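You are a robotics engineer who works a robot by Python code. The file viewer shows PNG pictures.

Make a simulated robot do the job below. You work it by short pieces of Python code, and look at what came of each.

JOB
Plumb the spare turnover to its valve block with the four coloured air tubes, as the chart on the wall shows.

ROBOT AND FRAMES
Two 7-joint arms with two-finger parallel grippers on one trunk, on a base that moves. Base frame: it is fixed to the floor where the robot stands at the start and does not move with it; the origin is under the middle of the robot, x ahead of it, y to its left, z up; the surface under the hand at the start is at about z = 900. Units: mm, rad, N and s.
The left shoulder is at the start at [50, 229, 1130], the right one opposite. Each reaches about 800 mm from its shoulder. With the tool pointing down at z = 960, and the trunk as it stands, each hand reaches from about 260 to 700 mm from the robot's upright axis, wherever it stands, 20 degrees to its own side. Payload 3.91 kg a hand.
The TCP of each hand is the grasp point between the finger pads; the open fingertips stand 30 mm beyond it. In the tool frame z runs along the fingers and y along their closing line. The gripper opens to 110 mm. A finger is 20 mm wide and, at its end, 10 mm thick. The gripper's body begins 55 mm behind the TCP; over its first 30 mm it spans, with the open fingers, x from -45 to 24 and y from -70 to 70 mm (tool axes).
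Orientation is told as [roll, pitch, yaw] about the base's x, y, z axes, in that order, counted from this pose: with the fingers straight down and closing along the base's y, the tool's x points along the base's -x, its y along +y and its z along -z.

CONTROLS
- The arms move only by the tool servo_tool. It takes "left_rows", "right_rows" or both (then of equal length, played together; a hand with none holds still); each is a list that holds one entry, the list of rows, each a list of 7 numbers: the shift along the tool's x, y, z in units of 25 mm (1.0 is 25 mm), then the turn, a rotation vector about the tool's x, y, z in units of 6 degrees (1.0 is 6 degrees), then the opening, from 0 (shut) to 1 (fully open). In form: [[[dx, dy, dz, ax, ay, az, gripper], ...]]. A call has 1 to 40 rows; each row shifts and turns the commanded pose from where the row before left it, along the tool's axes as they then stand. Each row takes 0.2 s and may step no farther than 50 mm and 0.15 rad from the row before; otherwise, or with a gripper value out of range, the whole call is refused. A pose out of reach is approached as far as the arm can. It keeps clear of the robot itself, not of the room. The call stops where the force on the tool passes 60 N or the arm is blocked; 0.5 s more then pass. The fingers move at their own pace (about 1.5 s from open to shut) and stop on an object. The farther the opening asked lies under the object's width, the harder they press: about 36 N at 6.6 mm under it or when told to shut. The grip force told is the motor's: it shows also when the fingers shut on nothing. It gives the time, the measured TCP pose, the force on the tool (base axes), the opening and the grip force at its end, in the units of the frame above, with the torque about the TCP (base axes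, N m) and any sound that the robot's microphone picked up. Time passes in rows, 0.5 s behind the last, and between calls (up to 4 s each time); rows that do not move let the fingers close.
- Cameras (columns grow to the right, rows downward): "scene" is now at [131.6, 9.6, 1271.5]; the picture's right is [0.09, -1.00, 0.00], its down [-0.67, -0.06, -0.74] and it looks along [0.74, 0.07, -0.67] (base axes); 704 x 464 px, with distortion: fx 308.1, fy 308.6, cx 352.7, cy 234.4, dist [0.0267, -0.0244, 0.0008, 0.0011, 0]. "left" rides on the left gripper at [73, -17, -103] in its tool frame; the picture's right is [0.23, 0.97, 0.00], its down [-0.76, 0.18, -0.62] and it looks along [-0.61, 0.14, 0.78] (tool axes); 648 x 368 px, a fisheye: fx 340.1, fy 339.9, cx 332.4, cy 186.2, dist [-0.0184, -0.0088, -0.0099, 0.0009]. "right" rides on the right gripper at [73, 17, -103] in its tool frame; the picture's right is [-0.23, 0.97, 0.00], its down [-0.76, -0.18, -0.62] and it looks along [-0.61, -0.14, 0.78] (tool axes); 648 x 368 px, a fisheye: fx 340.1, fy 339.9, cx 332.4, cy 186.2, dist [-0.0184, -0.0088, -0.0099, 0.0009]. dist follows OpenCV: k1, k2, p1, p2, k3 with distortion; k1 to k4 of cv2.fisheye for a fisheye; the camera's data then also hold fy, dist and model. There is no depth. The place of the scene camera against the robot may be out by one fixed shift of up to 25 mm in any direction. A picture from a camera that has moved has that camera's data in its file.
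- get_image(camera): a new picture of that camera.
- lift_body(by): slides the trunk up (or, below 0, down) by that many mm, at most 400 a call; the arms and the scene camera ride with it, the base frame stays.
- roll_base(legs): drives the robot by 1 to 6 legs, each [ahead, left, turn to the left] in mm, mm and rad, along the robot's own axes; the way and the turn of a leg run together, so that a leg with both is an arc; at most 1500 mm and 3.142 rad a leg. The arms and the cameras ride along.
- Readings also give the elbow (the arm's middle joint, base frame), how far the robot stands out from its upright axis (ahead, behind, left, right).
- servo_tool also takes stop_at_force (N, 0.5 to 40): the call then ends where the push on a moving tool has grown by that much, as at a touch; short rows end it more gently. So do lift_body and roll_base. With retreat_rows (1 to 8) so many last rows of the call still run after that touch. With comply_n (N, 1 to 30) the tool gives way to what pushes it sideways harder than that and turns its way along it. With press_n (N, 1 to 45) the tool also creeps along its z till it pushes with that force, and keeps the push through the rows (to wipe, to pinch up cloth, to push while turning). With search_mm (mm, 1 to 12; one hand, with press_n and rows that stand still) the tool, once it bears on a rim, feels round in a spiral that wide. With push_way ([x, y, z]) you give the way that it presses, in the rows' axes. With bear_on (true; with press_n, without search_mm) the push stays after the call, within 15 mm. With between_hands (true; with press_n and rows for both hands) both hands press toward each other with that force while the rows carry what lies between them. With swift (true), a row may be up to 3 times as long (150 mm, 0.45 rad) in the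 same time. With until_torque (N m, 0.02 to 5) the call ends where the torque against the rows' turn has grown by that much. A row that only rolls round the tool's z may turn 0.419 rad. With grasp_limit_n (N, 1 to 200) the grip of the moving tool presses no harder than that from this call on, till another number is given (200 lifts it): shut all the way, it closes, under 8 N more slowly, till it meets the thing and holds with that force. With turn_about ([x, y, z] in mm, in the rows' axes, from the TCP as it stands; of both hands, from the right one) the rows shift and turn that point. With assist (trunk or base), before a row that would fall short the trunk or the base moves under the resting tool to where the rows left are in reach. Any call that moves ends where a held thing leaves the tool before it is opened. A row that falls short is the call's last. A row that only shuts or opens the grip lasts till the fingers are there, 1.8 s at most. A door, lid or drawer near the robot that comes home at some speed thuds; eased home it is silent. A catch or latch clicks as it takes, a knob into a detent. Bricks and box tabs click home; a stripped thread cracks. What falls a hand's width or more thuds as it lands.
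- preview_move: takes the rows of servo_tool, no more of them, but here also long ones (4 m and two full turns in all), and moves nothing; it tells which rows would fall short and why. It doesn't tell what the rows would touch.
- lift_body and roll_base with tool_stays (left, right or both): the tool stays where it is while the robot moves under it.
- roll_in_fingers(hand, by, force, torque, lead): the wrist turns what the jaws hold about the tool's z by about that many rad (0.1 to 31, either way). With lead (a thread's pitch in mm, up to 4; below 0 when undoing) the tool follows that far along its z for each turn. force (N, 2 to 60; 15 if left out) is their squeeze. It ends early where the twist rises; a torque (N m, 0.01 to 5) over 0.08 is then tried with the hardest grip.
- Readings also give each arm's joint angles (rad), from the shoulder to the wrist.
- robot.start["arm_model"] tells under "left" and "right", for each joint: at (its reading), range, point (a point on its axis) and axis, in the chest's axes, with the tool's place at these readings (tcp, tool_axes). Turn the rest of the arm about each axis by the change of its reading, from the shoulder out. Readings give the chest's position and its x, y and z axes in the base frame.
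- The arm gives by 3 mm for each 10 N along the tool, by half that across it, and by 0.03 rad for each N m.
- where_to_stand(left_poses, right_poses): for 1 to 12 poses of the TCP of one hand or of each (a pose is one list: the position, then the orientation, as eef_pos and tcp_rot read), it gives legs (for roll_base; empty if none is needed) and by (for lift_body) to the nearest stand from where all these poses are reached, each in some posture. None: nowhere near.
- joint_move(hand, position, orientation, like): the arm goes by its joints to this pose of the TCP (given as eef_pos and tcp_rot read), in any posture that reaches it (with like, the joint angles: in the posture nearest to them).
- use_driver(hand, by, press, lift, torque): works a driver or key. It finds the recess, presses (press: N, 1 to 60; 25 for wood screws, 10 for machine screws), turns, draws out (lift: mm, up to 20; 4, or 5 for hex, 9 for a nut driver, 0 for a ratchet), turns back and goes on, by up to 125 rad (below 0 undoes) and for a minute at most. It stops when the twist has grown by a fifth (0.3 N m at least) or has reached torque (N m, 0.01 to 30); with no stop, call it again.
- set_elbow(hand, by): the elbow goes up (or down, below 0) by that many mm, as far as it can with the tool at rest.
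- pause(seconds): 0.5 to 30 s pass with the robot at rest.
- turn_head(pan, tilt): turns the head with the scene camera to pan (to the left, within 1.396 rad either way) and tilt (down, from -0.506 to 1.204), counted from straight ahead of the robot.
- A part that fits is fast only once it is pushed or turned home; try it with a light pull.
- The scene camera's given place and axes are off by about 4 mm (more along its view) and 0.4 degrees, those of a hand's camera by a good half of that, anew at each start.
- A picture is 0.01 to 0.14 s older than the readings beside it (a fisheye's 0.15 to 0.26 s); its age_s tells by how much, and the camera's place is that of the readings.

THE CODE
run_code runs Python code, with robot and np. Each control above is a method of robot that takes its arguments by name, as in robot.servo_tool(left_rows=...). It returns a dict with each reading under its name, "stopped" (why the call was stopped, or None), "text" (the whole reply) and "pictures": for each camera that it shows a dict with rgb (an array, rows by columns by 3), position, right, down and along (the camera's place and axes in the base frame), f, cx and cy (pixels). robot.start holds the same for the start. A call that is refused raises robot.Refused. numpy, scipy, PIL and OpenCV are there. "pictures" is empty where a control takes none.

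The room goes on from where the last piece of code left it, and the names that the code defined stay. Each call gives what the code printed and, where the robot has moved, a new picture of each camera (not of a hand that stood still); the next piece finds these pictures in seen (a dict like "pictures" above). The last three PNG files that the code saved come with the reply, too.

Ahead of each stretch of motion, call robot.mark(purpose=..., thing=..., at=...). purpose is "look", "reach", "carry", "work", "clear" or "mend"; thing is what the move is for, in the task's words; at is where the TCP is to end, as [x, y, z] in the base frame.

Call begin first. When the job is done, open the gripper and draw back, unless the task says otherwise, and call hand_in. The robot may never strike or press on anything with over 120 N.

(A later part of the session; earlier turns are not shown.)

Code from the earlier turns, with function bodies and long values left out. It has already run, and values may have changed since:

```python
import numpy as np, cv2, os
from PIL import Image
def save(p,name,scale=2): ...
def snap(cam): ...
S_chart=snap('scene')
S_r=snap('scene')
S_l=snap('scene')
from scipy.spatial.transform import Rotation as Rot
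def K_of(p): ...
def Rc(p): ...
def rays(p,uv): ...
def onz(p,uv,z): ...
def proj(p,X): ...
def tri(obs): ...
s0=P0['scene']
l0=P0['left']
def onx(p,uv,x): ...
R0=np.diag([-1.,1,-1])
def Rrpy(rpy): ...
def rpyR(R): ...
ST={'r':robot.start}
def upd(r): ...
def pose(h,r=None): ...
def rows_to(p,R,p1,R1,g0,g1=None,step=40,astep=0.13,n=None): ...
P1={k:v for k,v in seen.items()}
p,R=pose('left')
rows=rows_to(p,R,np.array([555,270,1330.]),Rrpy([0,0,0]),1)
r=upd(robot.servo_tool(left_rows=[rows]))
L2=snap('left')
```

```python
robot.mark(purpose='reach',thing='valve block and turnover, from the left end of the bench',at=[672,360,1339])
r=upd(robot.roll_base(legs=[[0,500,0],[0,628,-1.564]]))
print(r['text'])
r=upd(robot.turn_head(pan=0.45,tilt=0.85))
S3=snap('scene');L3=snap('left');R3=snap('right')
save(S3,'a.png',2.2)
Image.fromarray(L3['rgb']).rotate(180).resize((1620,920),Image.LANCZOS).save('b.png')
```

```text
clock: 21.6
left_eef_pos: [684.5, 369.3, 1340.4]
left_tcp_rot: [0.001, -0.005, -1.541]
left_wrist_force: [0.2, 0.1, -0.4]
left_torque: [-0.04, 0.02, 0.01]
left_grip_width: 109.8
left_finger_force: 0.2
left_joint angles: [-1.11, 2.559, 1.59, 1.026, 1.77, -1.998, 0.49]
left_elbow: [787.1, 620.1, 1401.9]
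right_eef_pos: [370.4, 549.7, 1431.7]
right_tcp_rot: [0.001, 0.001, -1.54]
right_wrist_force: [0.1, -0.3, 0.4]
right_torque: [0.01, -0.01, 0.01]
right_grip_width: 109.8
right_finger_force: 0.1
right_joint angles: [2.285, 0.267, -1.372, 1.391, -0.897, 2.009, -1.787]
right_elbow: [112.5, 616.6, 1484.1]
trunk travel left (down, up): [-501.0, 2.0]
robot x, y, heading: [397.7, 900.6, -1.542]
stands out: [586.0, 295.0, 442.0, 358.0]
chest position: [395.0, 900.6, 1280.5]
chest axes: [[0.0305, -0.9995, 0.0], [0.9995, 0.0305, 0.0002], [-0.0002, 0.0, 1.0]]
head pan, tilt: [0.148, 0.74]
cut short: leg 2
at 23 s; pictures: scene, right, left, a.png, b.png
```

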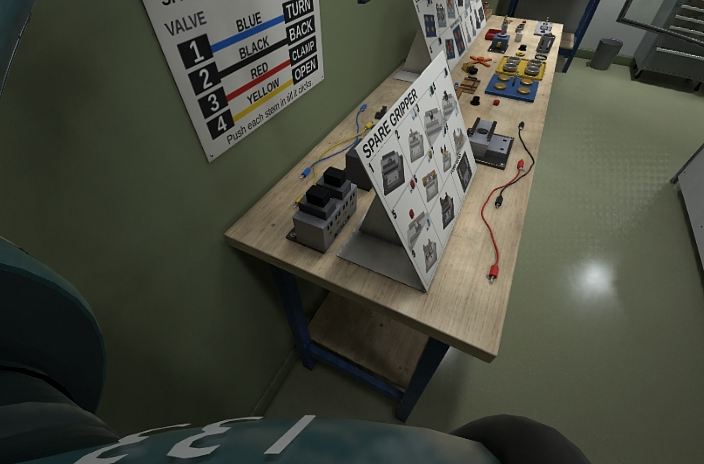

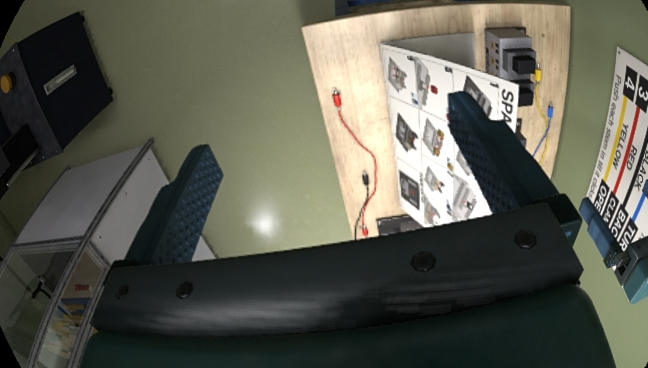

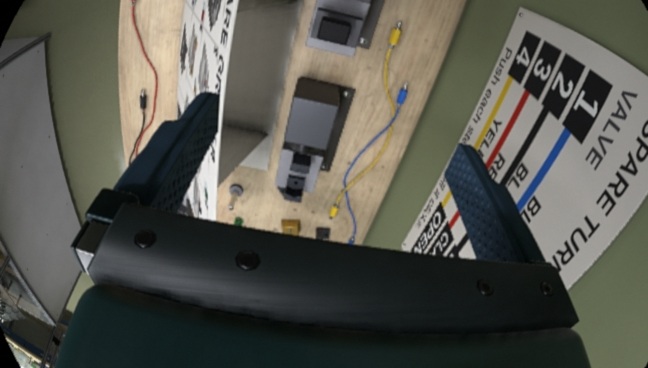

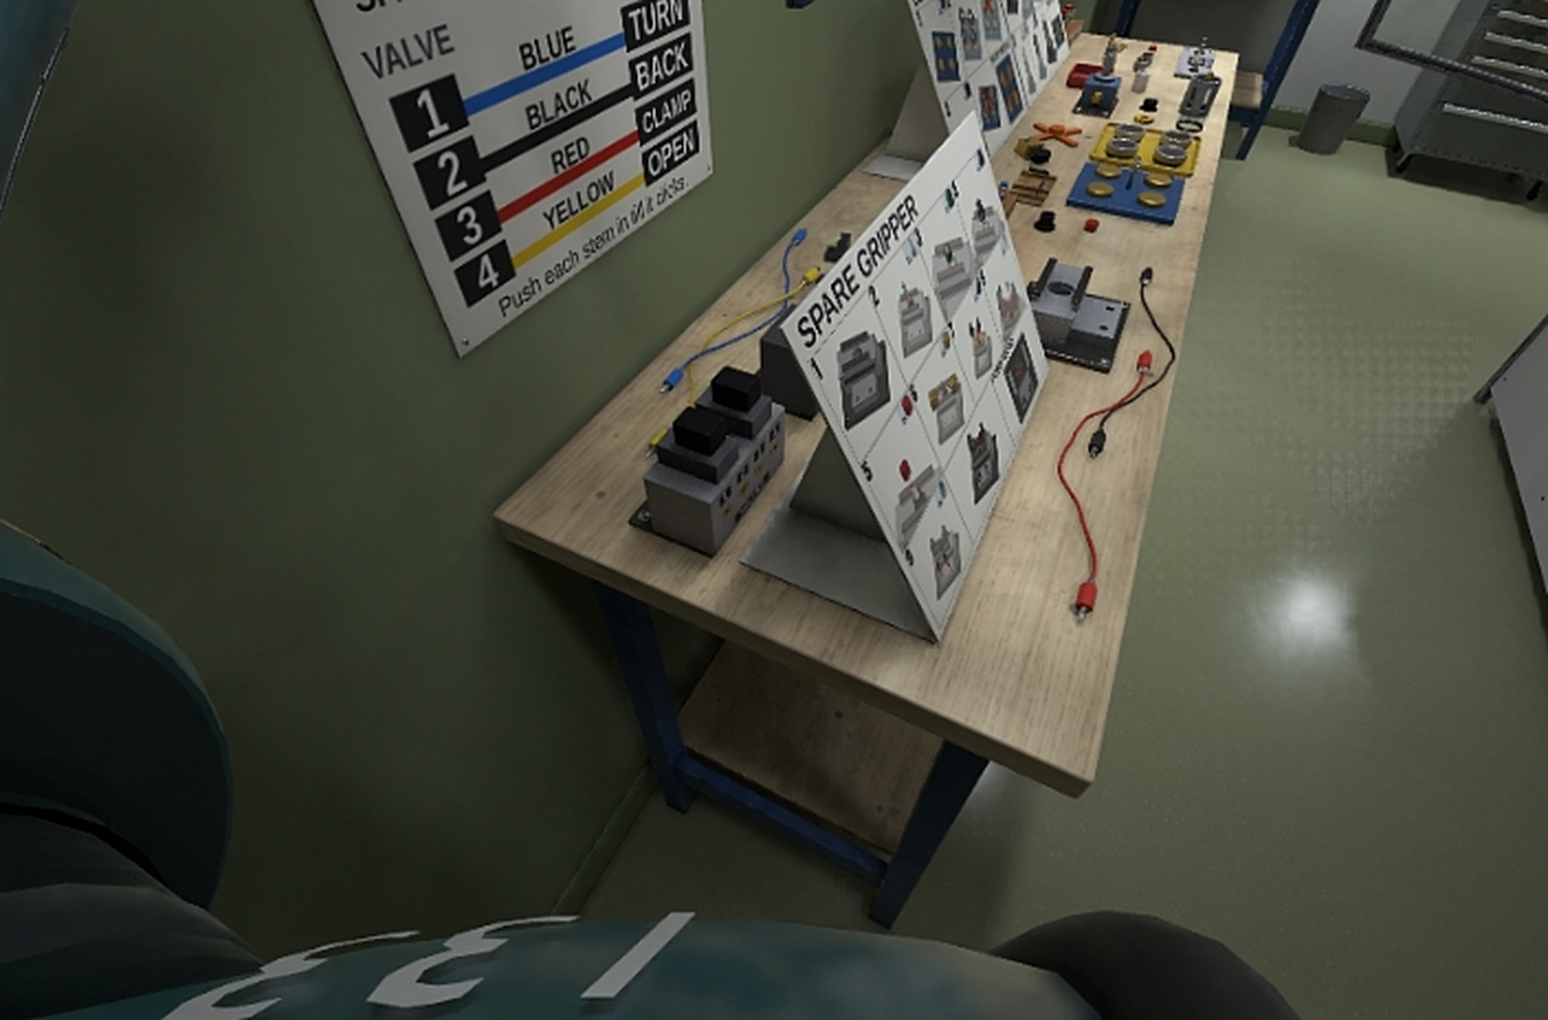

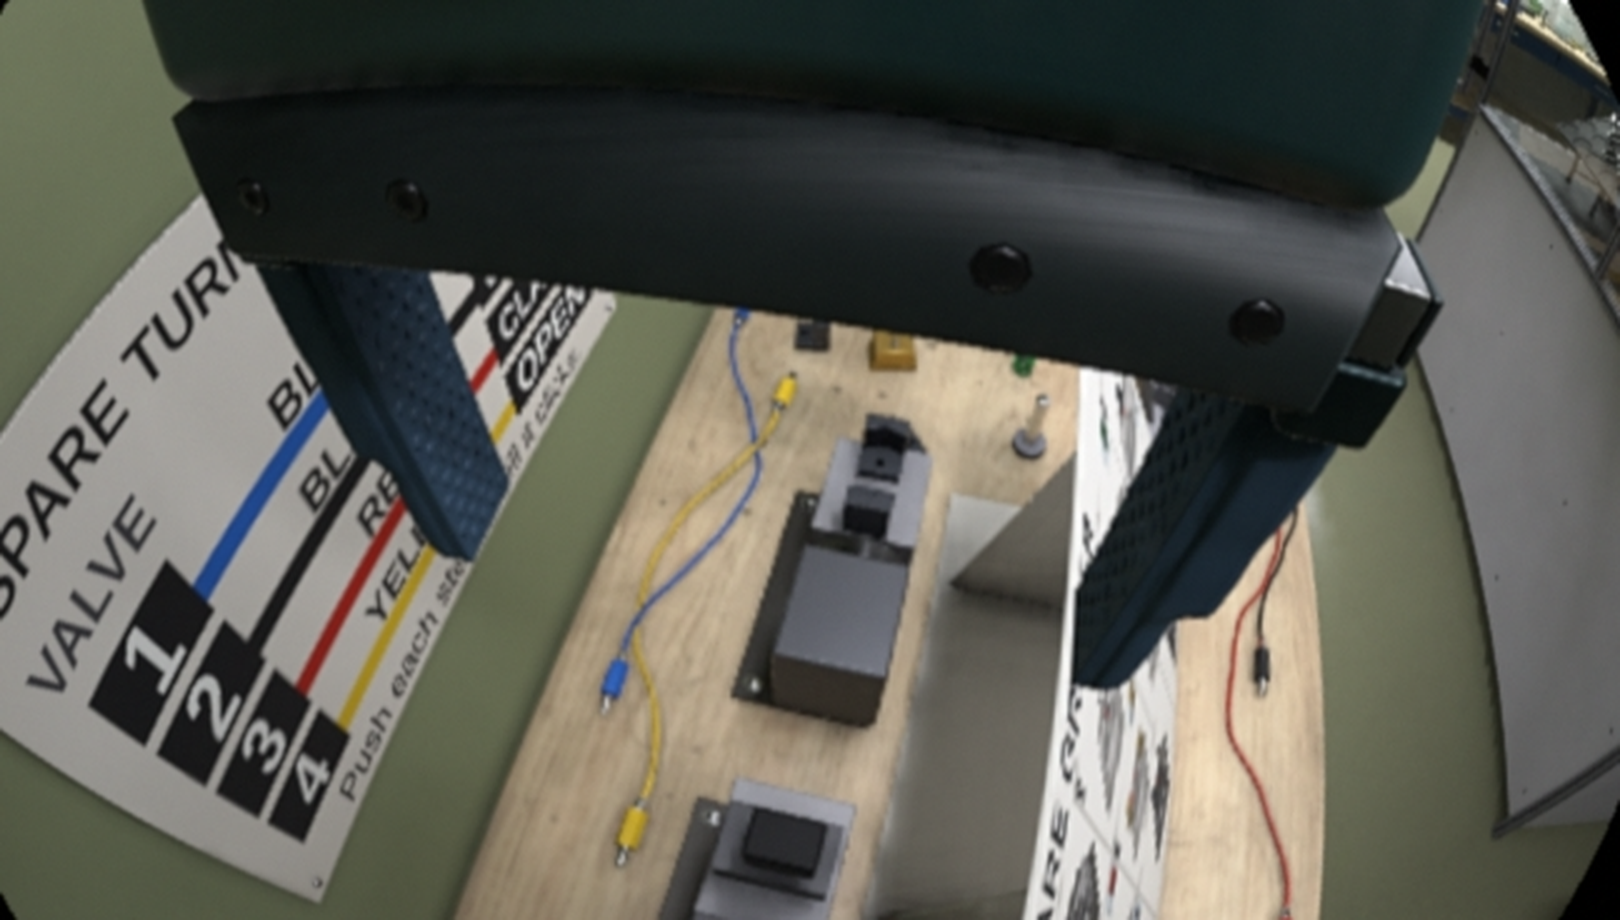

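```python
def snapn(cam,n=6):
    ps=[snap(cam) for _ in range(n)]
    p=dict(ps[-1]); p['rgb']=np.clip(np.mean([q['rgb'].astype(float) for q in ps],0)+0.5,0,255).astype(np.uint8)
    return p
from PIL import ImageDraw
def crop(p,box,name,s=8,gam=1.0,grid=10,pts=None,lines=None):
    x0,y0,x1,y1=box
    a=(255*(p['rgb']/255.)**gam).astype(np.uint8)
    im=Image.fromarray(a).crop(box).resize((int((x1-x0)*s),int((y1-y0)*s)),Image.BICUBIC)
    d=ImageDraw.Draw(im)
    T=lambda u,v:((u-x0+0.5)*s,(v-y0+0.5)*s)
    if grid:
        for u in range((x0//grid+1)*grid,x1,grid):
            X,_=T(u,0); d.line([(X,0),(X,8)],fill=(0,255,255)); d.text((X-8,9),str(u),fill=(0,255,255))
        for v in range((y0//grid+1)*grid,y1,grid):
            _,Y=T(0,v); d.line([(0,Y),(8,Y)],fill=(0,255,255)); d.text((10,Y-5),str(v),fill=(0,255,255))
    if pts is not None:
        for u,v in pts:
            X,Y=T(u,v); d.line([(X-5,Y),(X+5,Y)],fill=(255,0,255)); d.line([(X,Y-5),(X,Y+5)],fill=(255,0,255))
    if lines is not None:
        for L in lines: d.line([T(u,v) for u,v in L],fill=(0,255,0))
    im.save(name)
S3=snapn('scene');L3=snapn('left');R3=snapn('right')
crop(S3,(270,130,440,300),'a.png',7,0.7)
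crop(R3,(370,0,580,150),'b.png',7,0.8)
crop(L3,(190,0,430,250),'c.png',5,0.8)
print(S3['position'],L3['position'],R3['position'])
```

```text
[ 441.1  786.9 1411.3] [ 664.7  441.3 1442.3] [ 387.2  622.8 1535.6]
at 23 s; pictures: a.png, b.png, c.png
```

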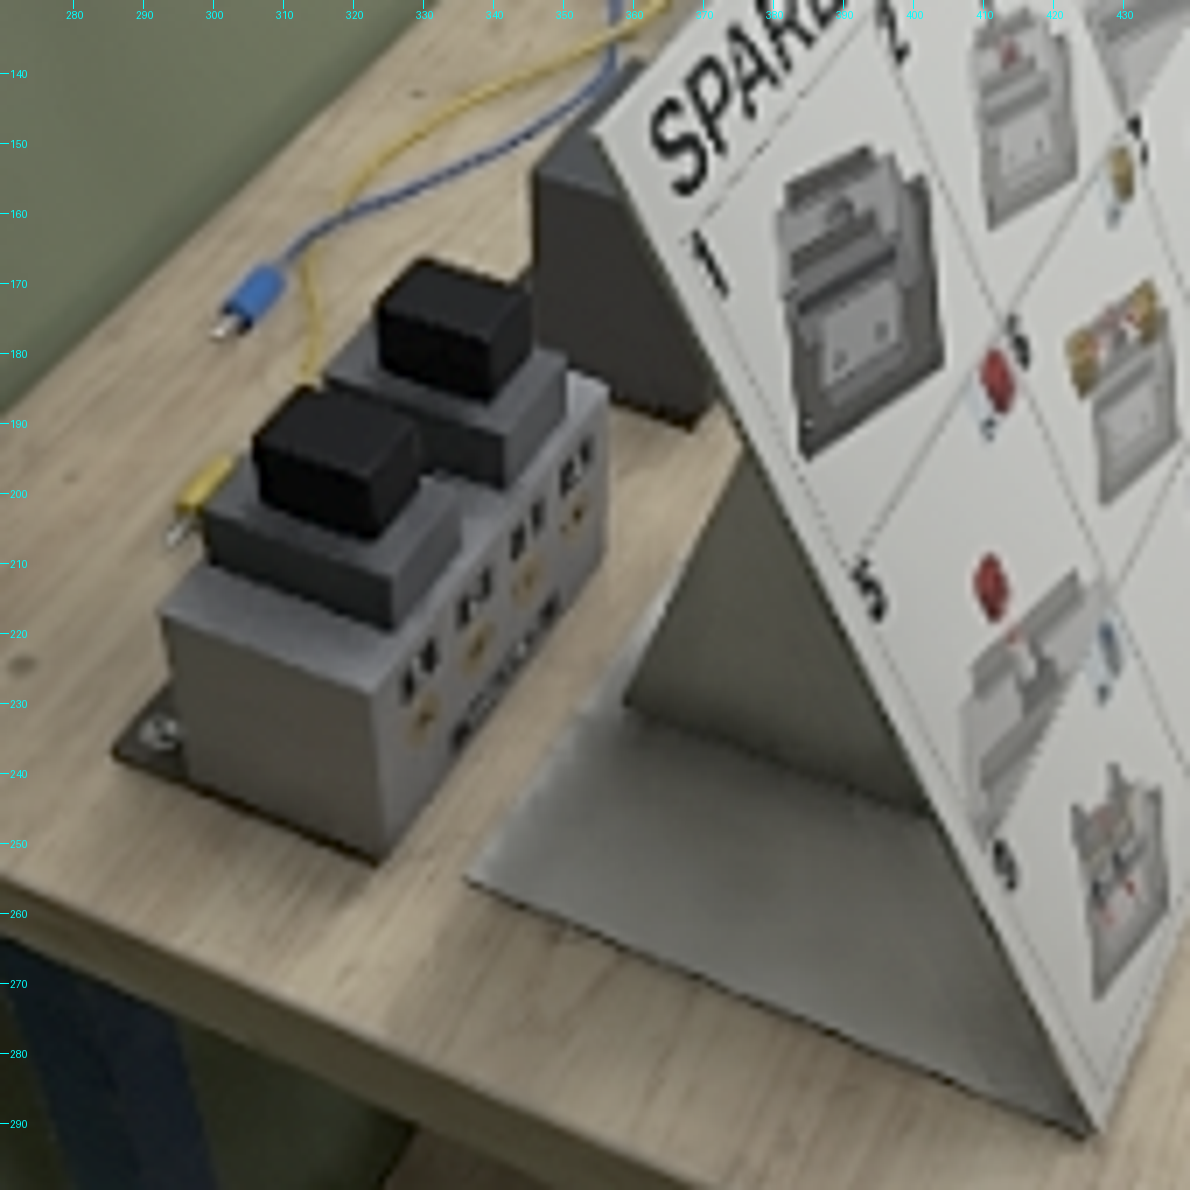

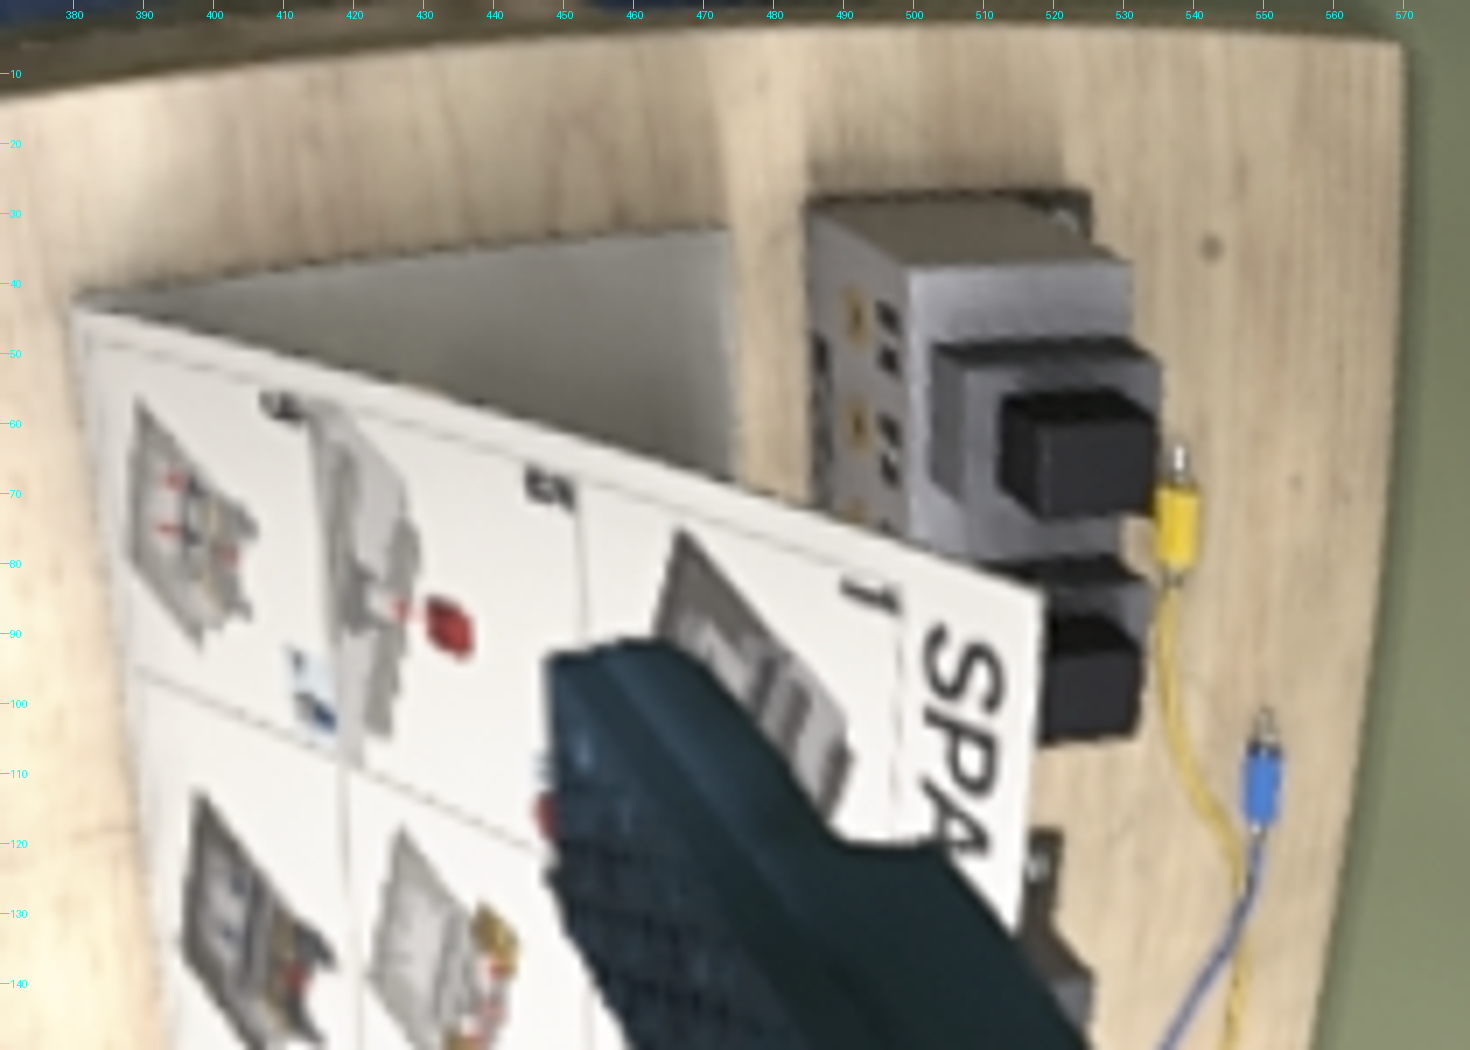

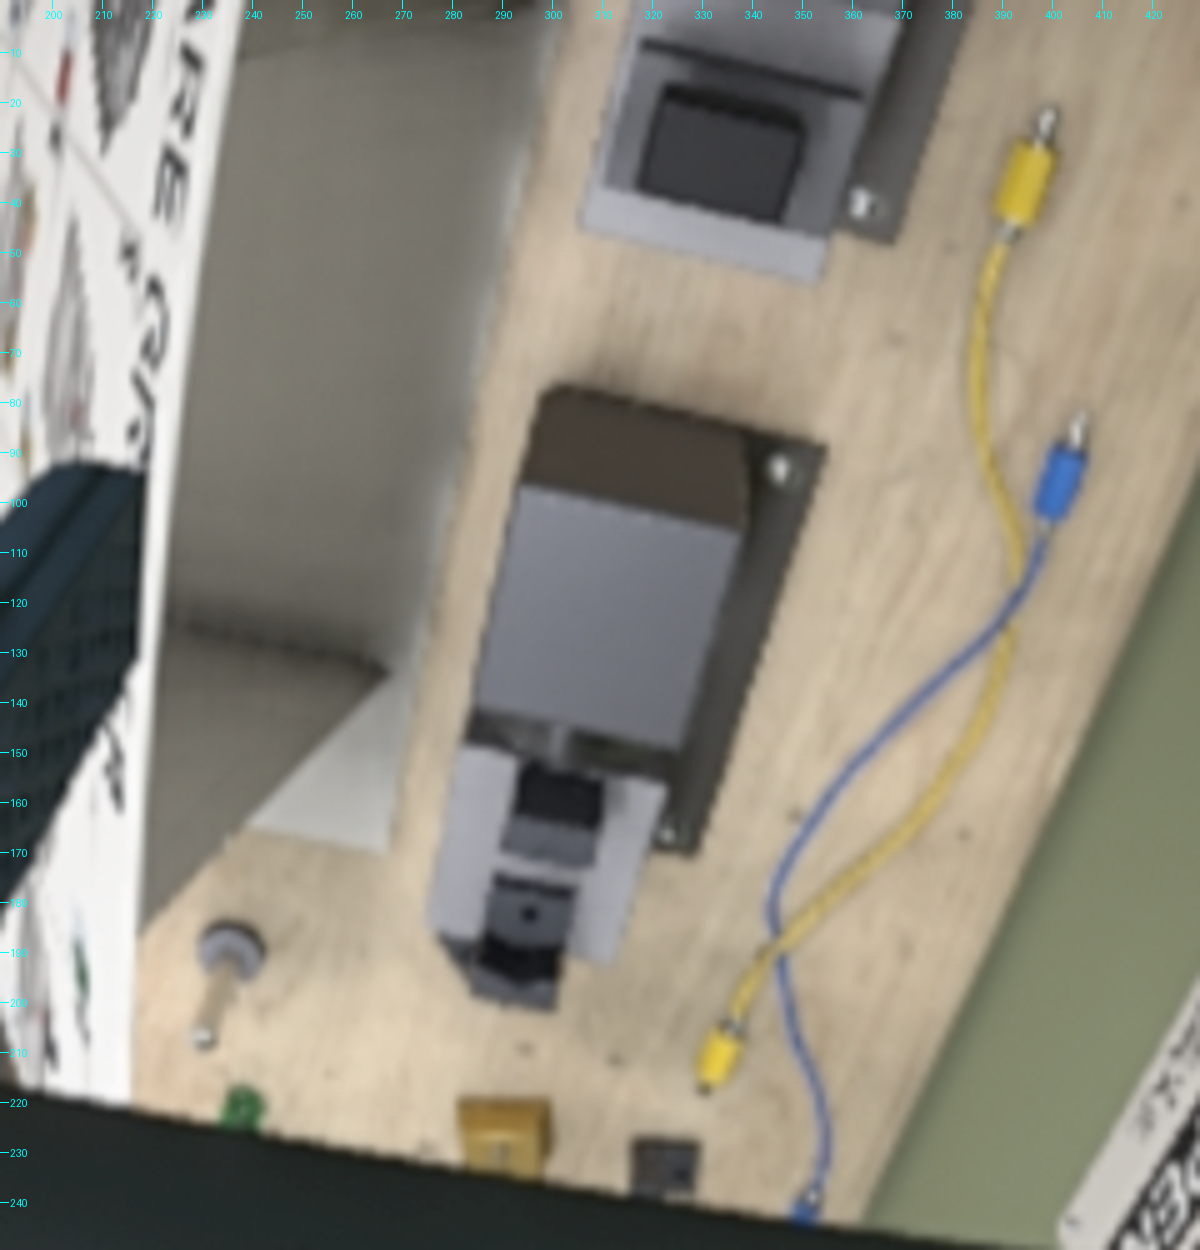

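```python
from scipy.optimize import least_squares
pts={
'vb_fbn':[(S3,(323.3,253)),(R3,(484.5,28))],
'vb_ftn':[(S3,(322.5,228.3)),(R3,(499,38))],
'vb_btn':[(S3,(292.5,216.3)),(R3,(531,37))],
'vb_ftf':[(S3,(356.3,185.3)),(L3,(305.5,45))],
'p1':[(S3,(330,231.7)),(R3,(491.7,45))],
'p2':[(S3,(337.6,222)),(R3,(492,61))],
'st_rn':[(S3,(335.5,255.3)),(R3,(473.5,32))],
'st_fn':[(S3,(425,292.5)),(R3,(379.5,42))],
'sh_tn':[(S3,(354.5,147.7)),(R3,(518.5,84.7))],
'to_fbn':[(S3,(368.5,191)),(L3,(299,76.5))],
'to_btn':[(S3,(345.5,154.5)),(L3,(337.5,106.5))],
'yel':[(R3,(537.5,75)),(L3,(394.5,36))],
'blu':[(S3,(305.5,171.3)),(R3,(549.8,112.5)),(L3,(401.5,96))],
'knot':[(S3,(272.5,224.3)),(R3,(542.5,35))],
'bcorner':[(S3,(494/2.2,515/2.2)),(R3,(569.5,5.7))],
}
for k,o in pts.items(): print(k,*tri(o))
def shifted(p,d):
    q=dict(p); q['position']=np.array(p['position'])+d; return q
def res(d):
    out=[]
    for k,o in pts.items():
        oo=[(shifted(p,d) if p is S3 else p,uv) for p,uv in o]
        X,_=tri(oo)
        for p,uv in oo: out+=list(proj(p,X)[0]-uv)
        if k in('vb_fbn','knot','to_fbn','bcorner'): out.append((X[2]-900)*0.3)
    return out
sol=least_squares(res,np.zeros(3)); dS=sol.x; print(dS,np.std(sol.fun))
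for k,o in pts.items(): print(k,*tri([(shifted(p,dS) if p is S3 else p,uv) for p,uv in o]))
S3c=shifted(S3,dS)
print('gus1',onz(S3c,[(358.3,230),(401,245.5)],903))
print('gus2',onz(L3,[(267.5,134),(225,124.5),(266.5,170.5),(298,5)],903))
print('turnover',onz(L3,[(299,76.5),(355,88.5),(329,171),(369,48.5)],902))
print('plugs L3',onz(L3,[(399.5,21),(396.5,28.5),(392.5,44),(391,48),(406,82),(403.3,88.5),(399.7,103.5),(335.5,206.5),(331.7,215.5),(349.5,243)],907))
```

```text
vb_fbn [680.2 449.  875.9] [9.5, 9.5]
vb_ftn [674.  450.3 959.9] [9.7, 9.7]
vb_btn [745.3 451.  961.2] [9.0, 9.0]
vb_ftf [667.1 319.9 983.4] [7.7, 7.7]
p1 [673.2 426.3 926.5] [9.7, 9.7]
p2 [675.7 389.8 920.8] [9.6, 9.6]
st_rn [654.8 440.8 873.7] [9.1, 9.1]
st_fn [453.4 440.7 875.8] [7.6, 7.6]
sh_tn [ 608.7  443.2 1157.4] [8.8, 8.8]
to_fbn [669.4 244.9 910.1] [9.0, 9.0]
to_btn [733.1 244.7 994.8] [8.4, 8.4]
yel [791.8 345.5 903.8] [1.9, 1.9]
blu [844.8 250.4 906.6] [14.7, 9.6, 5.4]
knot [831. 430. 875.] [10.0, 10.0]
bcorner [913.3 504.1 872.9] [8.4, 8.4]
[-14.7 -13.5  -7.6] 0.41039360205391234
vb_fbn [659.  456.2 903. ] [0.7, 0.7]
vb_ftn [654.  456.6 980.9] [0.7, 0.7]
vb_btn [722.3 456.6 981.4] [0.4, 0.4]
vb_ftf [659.5 312.1 974.9] [1.4, 1.4]
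p1 [653.2 433.7 949.2] [0.8, 0.8]
p2 [656.1 398.6 942.8] [0.7, 0.7]
st_rn [634.8 448.6 901.2] [0.5, 0.5]
st_fn [444.  450.  905.7] [0.8, 0.8]
sh_tn [ 593.5  447.9 1166.1] [0.3, 0.3]
to_fbn [662.2 235.4 899.8] [0.2, 0.2]
to_btn [727.2 234.1 984.1] [0.8, 0.8]
yel [791.8 345.5 903.8] [1.9, 1.9]
blu [838.8 247.2 905.5] [1.0, 2.9, 2.1]
knot [804.4 436.3 898.7] [0.5, 0.5]
bcorner [883.  506.8 896.6] [1.3, 1.3]
gus1 [[624.7 366.1 903. ]
 [525.6 363.8 903. ]]
gus2 [[628.8 112.7 903. ]
 [546.6 114.6 903. ]
 [639.4  29.2 903. ]
 [633.1 356.1 903. ]]
turnover [[662.1 236.1 902. ]
 [758.9 238.5 902. ]
 [760.   58.6 902. ]
 [760.3 313.7 902. ]]
plugs L3 [[ 791.7  374.2  907. ]
 [ 791.2  360.7  907. ]
 [ 793.4  333.6  907. ]
 [ 793.2  326.3  907. ]
 [ 837.5  276.8  907. ]
 [ 837.2  264.   907. ]
 [ 841.1  235.3  907. ]
 [ 795.8  -24.5  907. ]
 [ 794.8  -52.1  907. ]
 [ 858.3 -128.4  907. ]]
at 23 s; pictures: none, as the robot has not moved
```

```python
crop(S_chart,(0,0,260,290),'a.png',4.5,0.55,grid=20)
crop(S_chart,(380,0,704,330),'b.png',4,0.55,grid=20)
crop(R3,(540,150,648,340),'c.png',6,0.6)
print(S_chart['position'],S_chart['along'])
```

```text
[ 145.6   23.9 1338.5] [ 1.   0.2 -0.2]
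at 23 s; pictures: a.png, b.png, c.png
```

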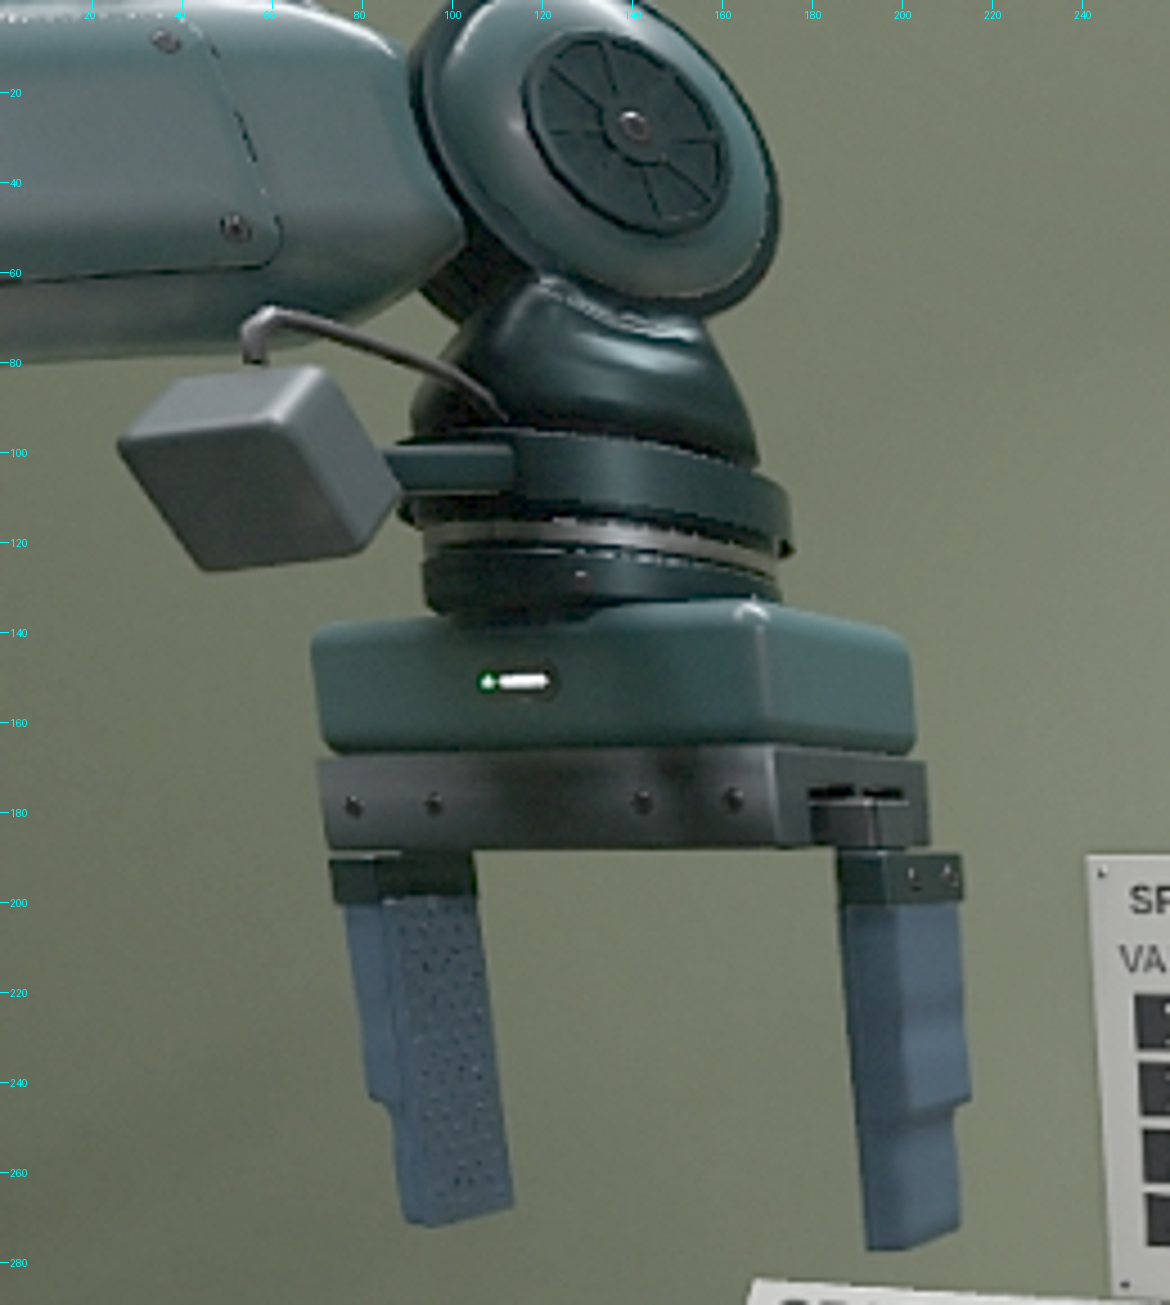

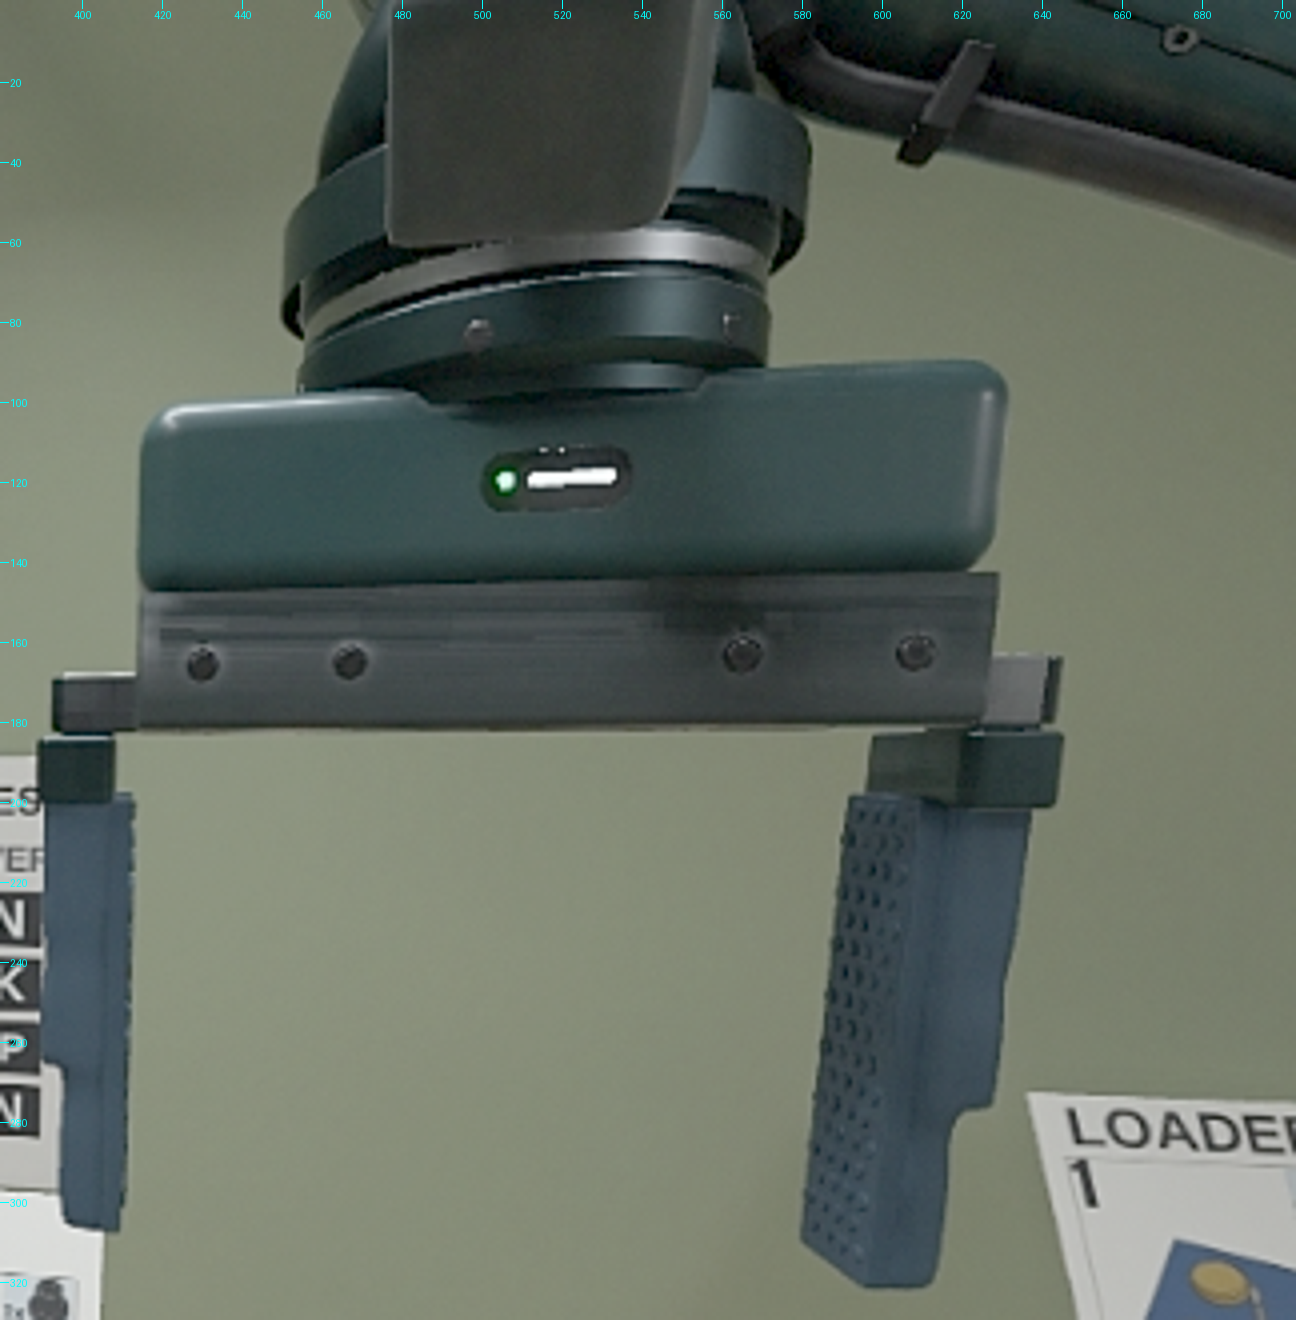

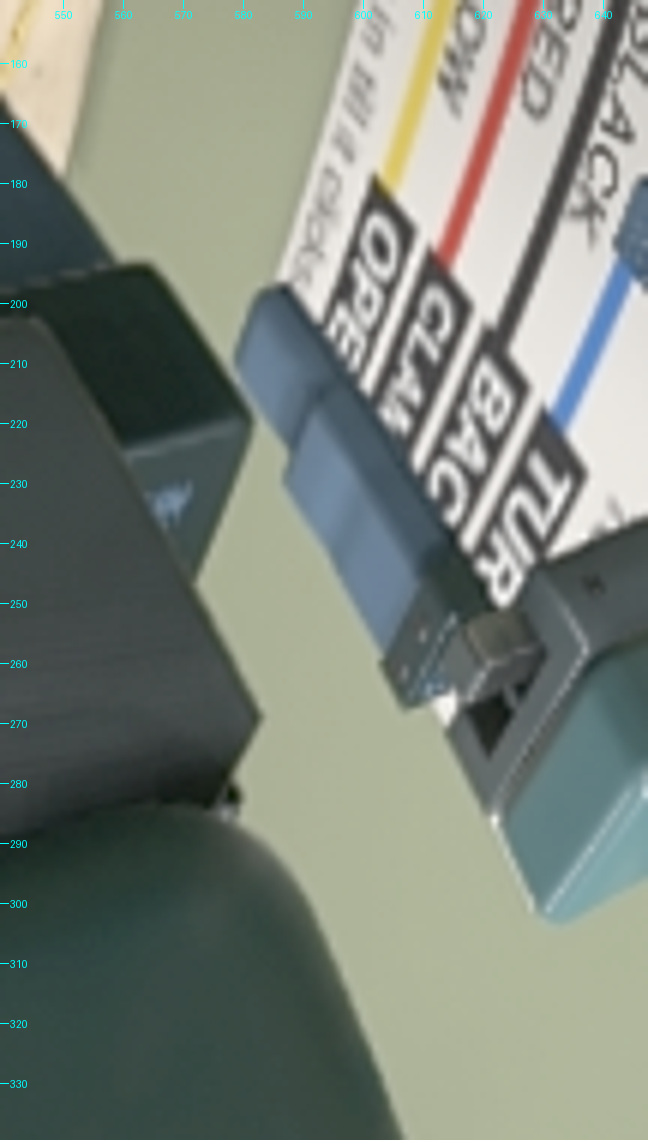

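```python
R1=P1['right'];L1=P1['left'];S1=P1['scene']
print('top near old',tri([(R1,(628,145)),(L2,(490,146)),(L1,(417,194))]))
print('top near all',tri([(R1,(628,145)),(L2,(490,146)),(L1,(417,194)),(R3,(518.5,84.7))]))
print('top far old',tri([(R1,(412,189)),(L2,(89.5,74)),(L1,(131,146)),(l0,(189/2.4,514/2.4))]))
print('top far + S3',tri([(R1,(412,189)),(L2,(89.5,74)),(S3c,(974/2.2,110/2.2))]))
def ony(p,uv,y):
    d=rays(p,uv); o=np.array(p['position'],float)
    return o+d*((y-o[1])/d[:,1])[:,None]
print('L3 top edge',onz(L3,[(238,0),(228,60),(221.5,130),(216,215)],1168))
print('gusset1 edge',ony(S3c,[(358.3,230),(375.5,195)],365))
print('gusset2 edge',ony(L3,[(267.5,134),(217.5,186)],113))
print('sol1 top',tri([(S3c,(321.8,197.5)),(R3,(517.5,63.5))]),tri([(S3c,(305.5,192.3)),(R3,(536,62))]))
print('sol2 top',tri([(S3c,(338.5,178)),(L3,(321.5,19.5))]),tri([(S3c,(323.3,173)),(L3,(350,26))]),tri([(S3c,(345,170)),(L3,(317.5,37.5))]))
print('valve2 top',tri([(S3c,(341,191)),(L3,(317,9.5))]),tri([(S3c,(350,180.5)),(L3,(310,37.5))]))
print('turnover top',onz(L3,[(293.5,96.5),(337.5,106.5),(284,141),(325,150)],984))
print('grip top',onz(L3,[(281,148),(323,157),(312,193),(275,185)],975))
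print('legs',onz(S3c,[(890/2.2,927/2.2),(868/2.2,915/2.2),(685/2.2,812/2.2),(560/2.2,912/2.2),(590/2.2,900/2.2)],0))
print('bench',onz(S3c,[(1092/2.2,782/2.2),(494/2.2,515/2.2),(1238/2.2,53/2.2)],900),onz(R3,[(303,26),(569.5,5.7)],900),onz(L3,[(430,92),(362,245),(466,0)],900))
print('chart',tri([(S3c,(460/2.2,357/2.2)),(L3,(519.5,7.5)),(R3,(618,46))]))
print('red',onz(R3,[(335,89),(337,100),(366,180),(365,231)],907),onz(S3c,[(1085/2.2,598/2.2),(1097/2.2,440/2.2),(1144/2.2,362/2.2),(1146/2.2,275/2.2)],907))
crop(L2,(150,70,440,180),'a.png',5,0.6)
```

```text
top near old (array([ 604.6,  461. , 1150.2]), [4.2, 3.7, 1.2])
top near all (array([ 595.1,  449.4, 1164.3]), [6.3, 3.7, 4.4, 2.3])
top far old (array([ 605.2,   26. , 1156.7]), [2.5, 3.9, 3.5, 2.6])
top far + S3 (array([ 599. ,   24.6, 1161.3]), [2.0, 3.0, 2.2])
L3 top edge [[ 600.1  393.2 1168. ]
 [ 600.1  339.4 1168. ]
 [ 601.7  268.4 1168. ]
 [ 601.5  152.9 1168. ]]
gusset1 edge [[ 625.2  365.   901.6]
 [ 590.8  365.  1017.1]]
gusset2 edge [[ 628.8  113.   903.5]
 [ 579.9  113.  1072.6]]
sol1 top (array([ 674. ,  419.3, 1018.7]), [1.5, 1.5]) (array([ 711.9,  420.1, 1018.2]), [0.8, 0.8])
sol2 top (array([ 671.6,  363.7, 1026.6]), [0.7, 0.7]) (array([ 706.4,  364.1, 1026.5]), [1.3, 1.3]) (array([ 671.5,  339.8, 1029.4]), [1.9, 1.9])
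valve2 top (array([ 663. ,  370.9, 1002.6]), [0.8, 0.8]) (array([ 663.7,  331.1, 1000.2]), [0.6, 0.6])
turnover top [[661.4 234.5 984. ]
 [727.9 234.6 984. ]
 [662.  155.6 984. ]
 [729.  155.3 984. ]]
grip top [[659.6 135.6 975. ]
 [730.4 135.5 975. ]
 [729.9  55.3 975. ]
 [662.2  56.4 975. ]]
legs [[363.7 452.9   0. ]
 [405.7 453.7   0. ]
 [795.5 456.4   0. ]
 [903.  707.5   0. ]
 [866.7 667.    0. ]]
bench [[  306.5   503.6   900. ]
 [  878.3   508.6   900. ]
 [  325.8 -1473.7   900. ]] [[309.4 507.3 900. ]
 [882.  507.6 900. ]] [[ 887.9  270.3  900. ]
 [ 892.3 -135.5  900. ]
 [ 886.1  448.3  900. ]]
chart (array([ 891. ,  468.5, 1058.5]), [2.3, 0.4, 2.2])
red [[342.2 369.7 907. ]
 [341.4 345.2 907. ]
 [369.2 132.5 907. ]
 [343.3 -37.8 907. ]] [[ 343.5  346.1  907. ]
 [ 372.2  131.   907. ]
 [ 348.2  -37.8  907. ]
 [ 375.6 -251.3  907. ]]
at 23 s; pictures: a.png
```

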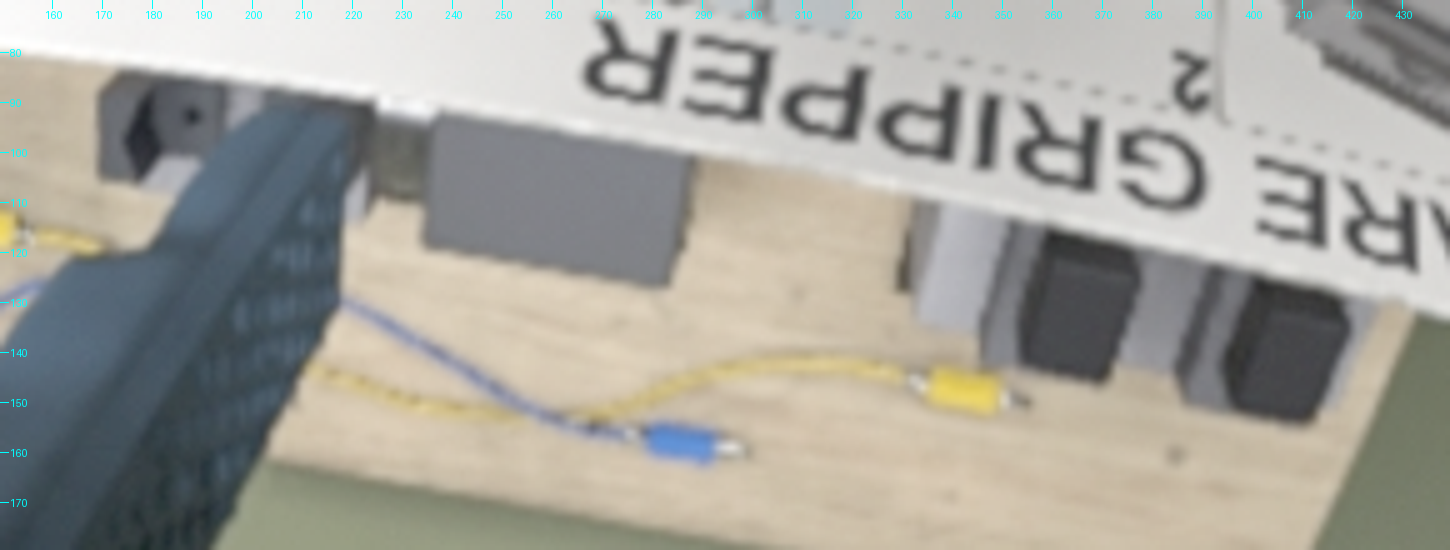

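```python
AM=robot.start['arm_model']
def fk(h,q,chest=None):
    m=AM[h]; R=np.eye(3); t=np.zeros(3); P=[];A=[]
    for i in range(7):
        a=np.array(m['axis'][i]);a=a/np.linalg.norm(a); p=np.array(m['point'][i])
        P.append(R@p+t);A.append(R@a)
        Ri=Rot.from_rotvec(a*(q[i]-m['at'][i])).as_matrix()
        t=R@(p-Ri@p)+t; R=R@Ri
    tcp=R@np.array(m['tcp'])+t; Rt=R@np.array(m['tool_axes']).T
    P=np.array(P);A=np.array(A)
    if chest is not None:
        c,C=chest; return C@tcp+c,C@Rt,P@C.T+c,A@C.T
    return tcp,Rt,P,A
def chest_now():
    r=ST['r']; return np.array(r['chest position']),np.array(r['chest axes']).T
def chest_at(x,y,hd,z): return np.array([x,y,z],float),Rot.from_euler('z',hd).as_matrix()
def qnow(h): return np.array(ST['r'][h+'_joint angles'])
for h in('left','right'):
    t,Rt,P,A=fk(h,qnow(h),chest_now()); print(h,t,pose(h)[0],P[3],ST['r'][h+'_elbow'])
def jac(h,q,ch):
    t,Rt,P,A=fk(h,q,ch); return np.r_[np.cross(A,t-P).T/1000,A.T],t,Rt,P
def ik(h,p,R,q0,ch,it=60):
    lo,hi=np.array(AM[h]['range']).T; q=np.array(q0,float)
    for _ in range(it):
        J,t,Rt,P=jac(h,q,ch)
        e=np.r_[(p-t)/1000,Rot.from_matrix(R@Rt.T).as_rotvec()]
        if np.linalg.norm(e[:3])<1e-4 and np.linalg.norm(e[3:])<1e-3: break
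        W=np.diag([1,1,1,.3,.3,.3]); Jw=W@J; ew=W@e
        free=np.ones(7,bool)
        for _2 in range(3):
            Jf=Jw*free; dq=Jf.T@np.linalg.solve(Jf@Jf.T+1e-4*np.eye(6),ew)
            bad=((q>=hi-0.011)&(dq>0))|((q<=lo+0.011)&(dq<0))
            if not (bad&free).any(): break
            free&=~bad
        dq*=min(1,0.3/max(1e-9,np.abs(dq).max())); q=np.clip(q+dq,lo+0.01,hi-0.01)
    return q,np.linalg.norm(e[:3])*1000,np.linalg.norm(e[3:])
def family(h,p,R,ch,n=40,seed=0):
    rng=np.random.default_rng(seed); lo,hi=np.array(AM[h]['range']).T; out=[]
    for k in range(n):
        q0=rng.uniform(lo,hi); q0[1]=rng.uniform(0,1.2); q0[0]=rng.uniform(0,2.5)
        q,e,ea=ik(h,p,R,q0,ch)
        if e<1 and ea<0.01: out.append(q)
    return out
def toolR(z,x):
    z=np.array(z,float);z/=np.linalg.norm(z);x=np.array(x,float);x-=z*(x@z);x/=np.linalg.norm(x)
    return np.array([x,np.cross(z,x),z]).T
np.set_printoptions(precision=2)
ch=chest_at(250,820,-np.pi/2,1280)
sl=np.array([599-447,0,1164-902.]);sl/=np.linalg.norm(sl);print(sl,np.degrees(np.arcsin(sl[0])))
Rp=toolR(-sl,[0,1,0]); pp=np.array([599,240,1164.])+sl*60
F=family('left',pp,Rp,ch)
for q in sorted(F,key=lambda q:(np.sign(q[5]),q[0])): print(q,fk('left',q,ch)[2][3])
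r=robot.preview_move(left_rows=[[[0,0,1,0,0,0,1]]]); print(r)
```

```text
left [ 684.   368.8 1339.4] [ 685.   369.3 1340.3] [ 786.9  620.8 1400.9] [789.3, 621.9, 1400.1]
right [ 371.   549.5 1431.9] [ 370.8  549.7 1431.7] [ 112.1  614.6 1482.7] [113.6, 614.7, 1483.6]
[0.5  0.   0.86] 30.12027824799682
[-1.1   2.52  0.6   0.63  2.85 -1.63 -0.2 ] [ 649.9   531.32 1381.59]
[ 1.51  0.65 -0.75  0.63  1.44 -2.    0.04] [ 656.21  514.87 1279.2 ]
[ 1.51  0.65 -0.75  0.63  1.44 -2.    0.04] [ 656.31  514.94 1279.33]
[ 1.54  0.67 -0.87  0.63  1.54 -1.96  0.04] [ 660.66  518.07 1285.2 ]
[ 1.58  0.7  -1.01  0.63  1.66 -1.92  0.04] [ 665.01  521.54 1292.8 ]
[ 1.58  0.7  -1.03  0.63  1.67 -1.92  0.04] [ 665.39  521.87 1293.7 ]
[ 1.73  0.73 -1.49  0.63  2.02 -1.81  0.01] [ 671.99  529.9  1320.07]
[ 1.74  0.74 -1.52  0.63  2.05 -1.8   0.01] [ 672.14  530.42 1322.34]
[ 1.81  0.12  1.72  0.63 -1.44 -2.   -0.64] [ 536.43  472.56 1348.73]
[ 1.81  0.12  1.72  0.63 -1.44 -2.   -0.64] [ 536.39  472.57 1348.81]
[ 1.85  0.73 -1.86  0.63  2.31 -1.73 -0.05] [ 670.23  533.41 1342.86]
[ 1.91  0.71 -2.04  0.63  2.44 -1.69 -0.08] [ 667.17  533.95 1353.28]
[ 2.04  0.27  2.56  0.63 -2.29 -1.73 -0.55] [ 571.67  498.35 1398.81]
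[ 2.04  0.27  2.56  0.63 -2.29 -1.73 -0.55] [ 571.67  498.35 1398.81]
[1.9  0.15 2.   0.63 1.41 1.9  2.51] [ 543.3   479.58 1369.52]
[1.91 0.16 2.04 0.63 1.37 1.89 2.51] [ 544.68  480.75 1372.27]
[1.97 0.2  2.27 0.63 1.14 1.81 2.54] [ 554.98  488.2  1386.36]
[1.99 0.21 2.34 0.62 1.07 1.79 2.55] [ 558.63  490.41 1389.46]
[ 2.01  0.64 -2.44  0.62 -0.38  1.64  2.97] [ 654.17  532.17 1376.16]
[ 2.03  0.63 -2.49  0.63 -0.33  1.63  2.95] [ 651.96  531.75 1379.08]
[ 2.03  0.62 -2.52  0.63 -0.31  1.63  2.95] [ 650.82  531.42 1380.28]
[ 2.04  0.62 -2.55  0.63 -0.28  1.63  2.94] [ 649.22  530.96 1381.88]
[ 2.04  0.62 -2.55  0.63 -0.28  1.63  2.94] [ 649.11  530.93 1382.01]
[ 2.04  0.62 -2.56  0.62 -0.28  1.63  2.94] [ 649.06  530.91 1382.05]
[ 2.04  0.62 -2.56  0.63 -0.28  1.63  2.94] [ 649.14  531.   1382.11]
{'stopped': None, 'text': 'every row is in reach', 'every row is in reach': '', 'pictures': {}}
at 23 s; pictures: scene
```

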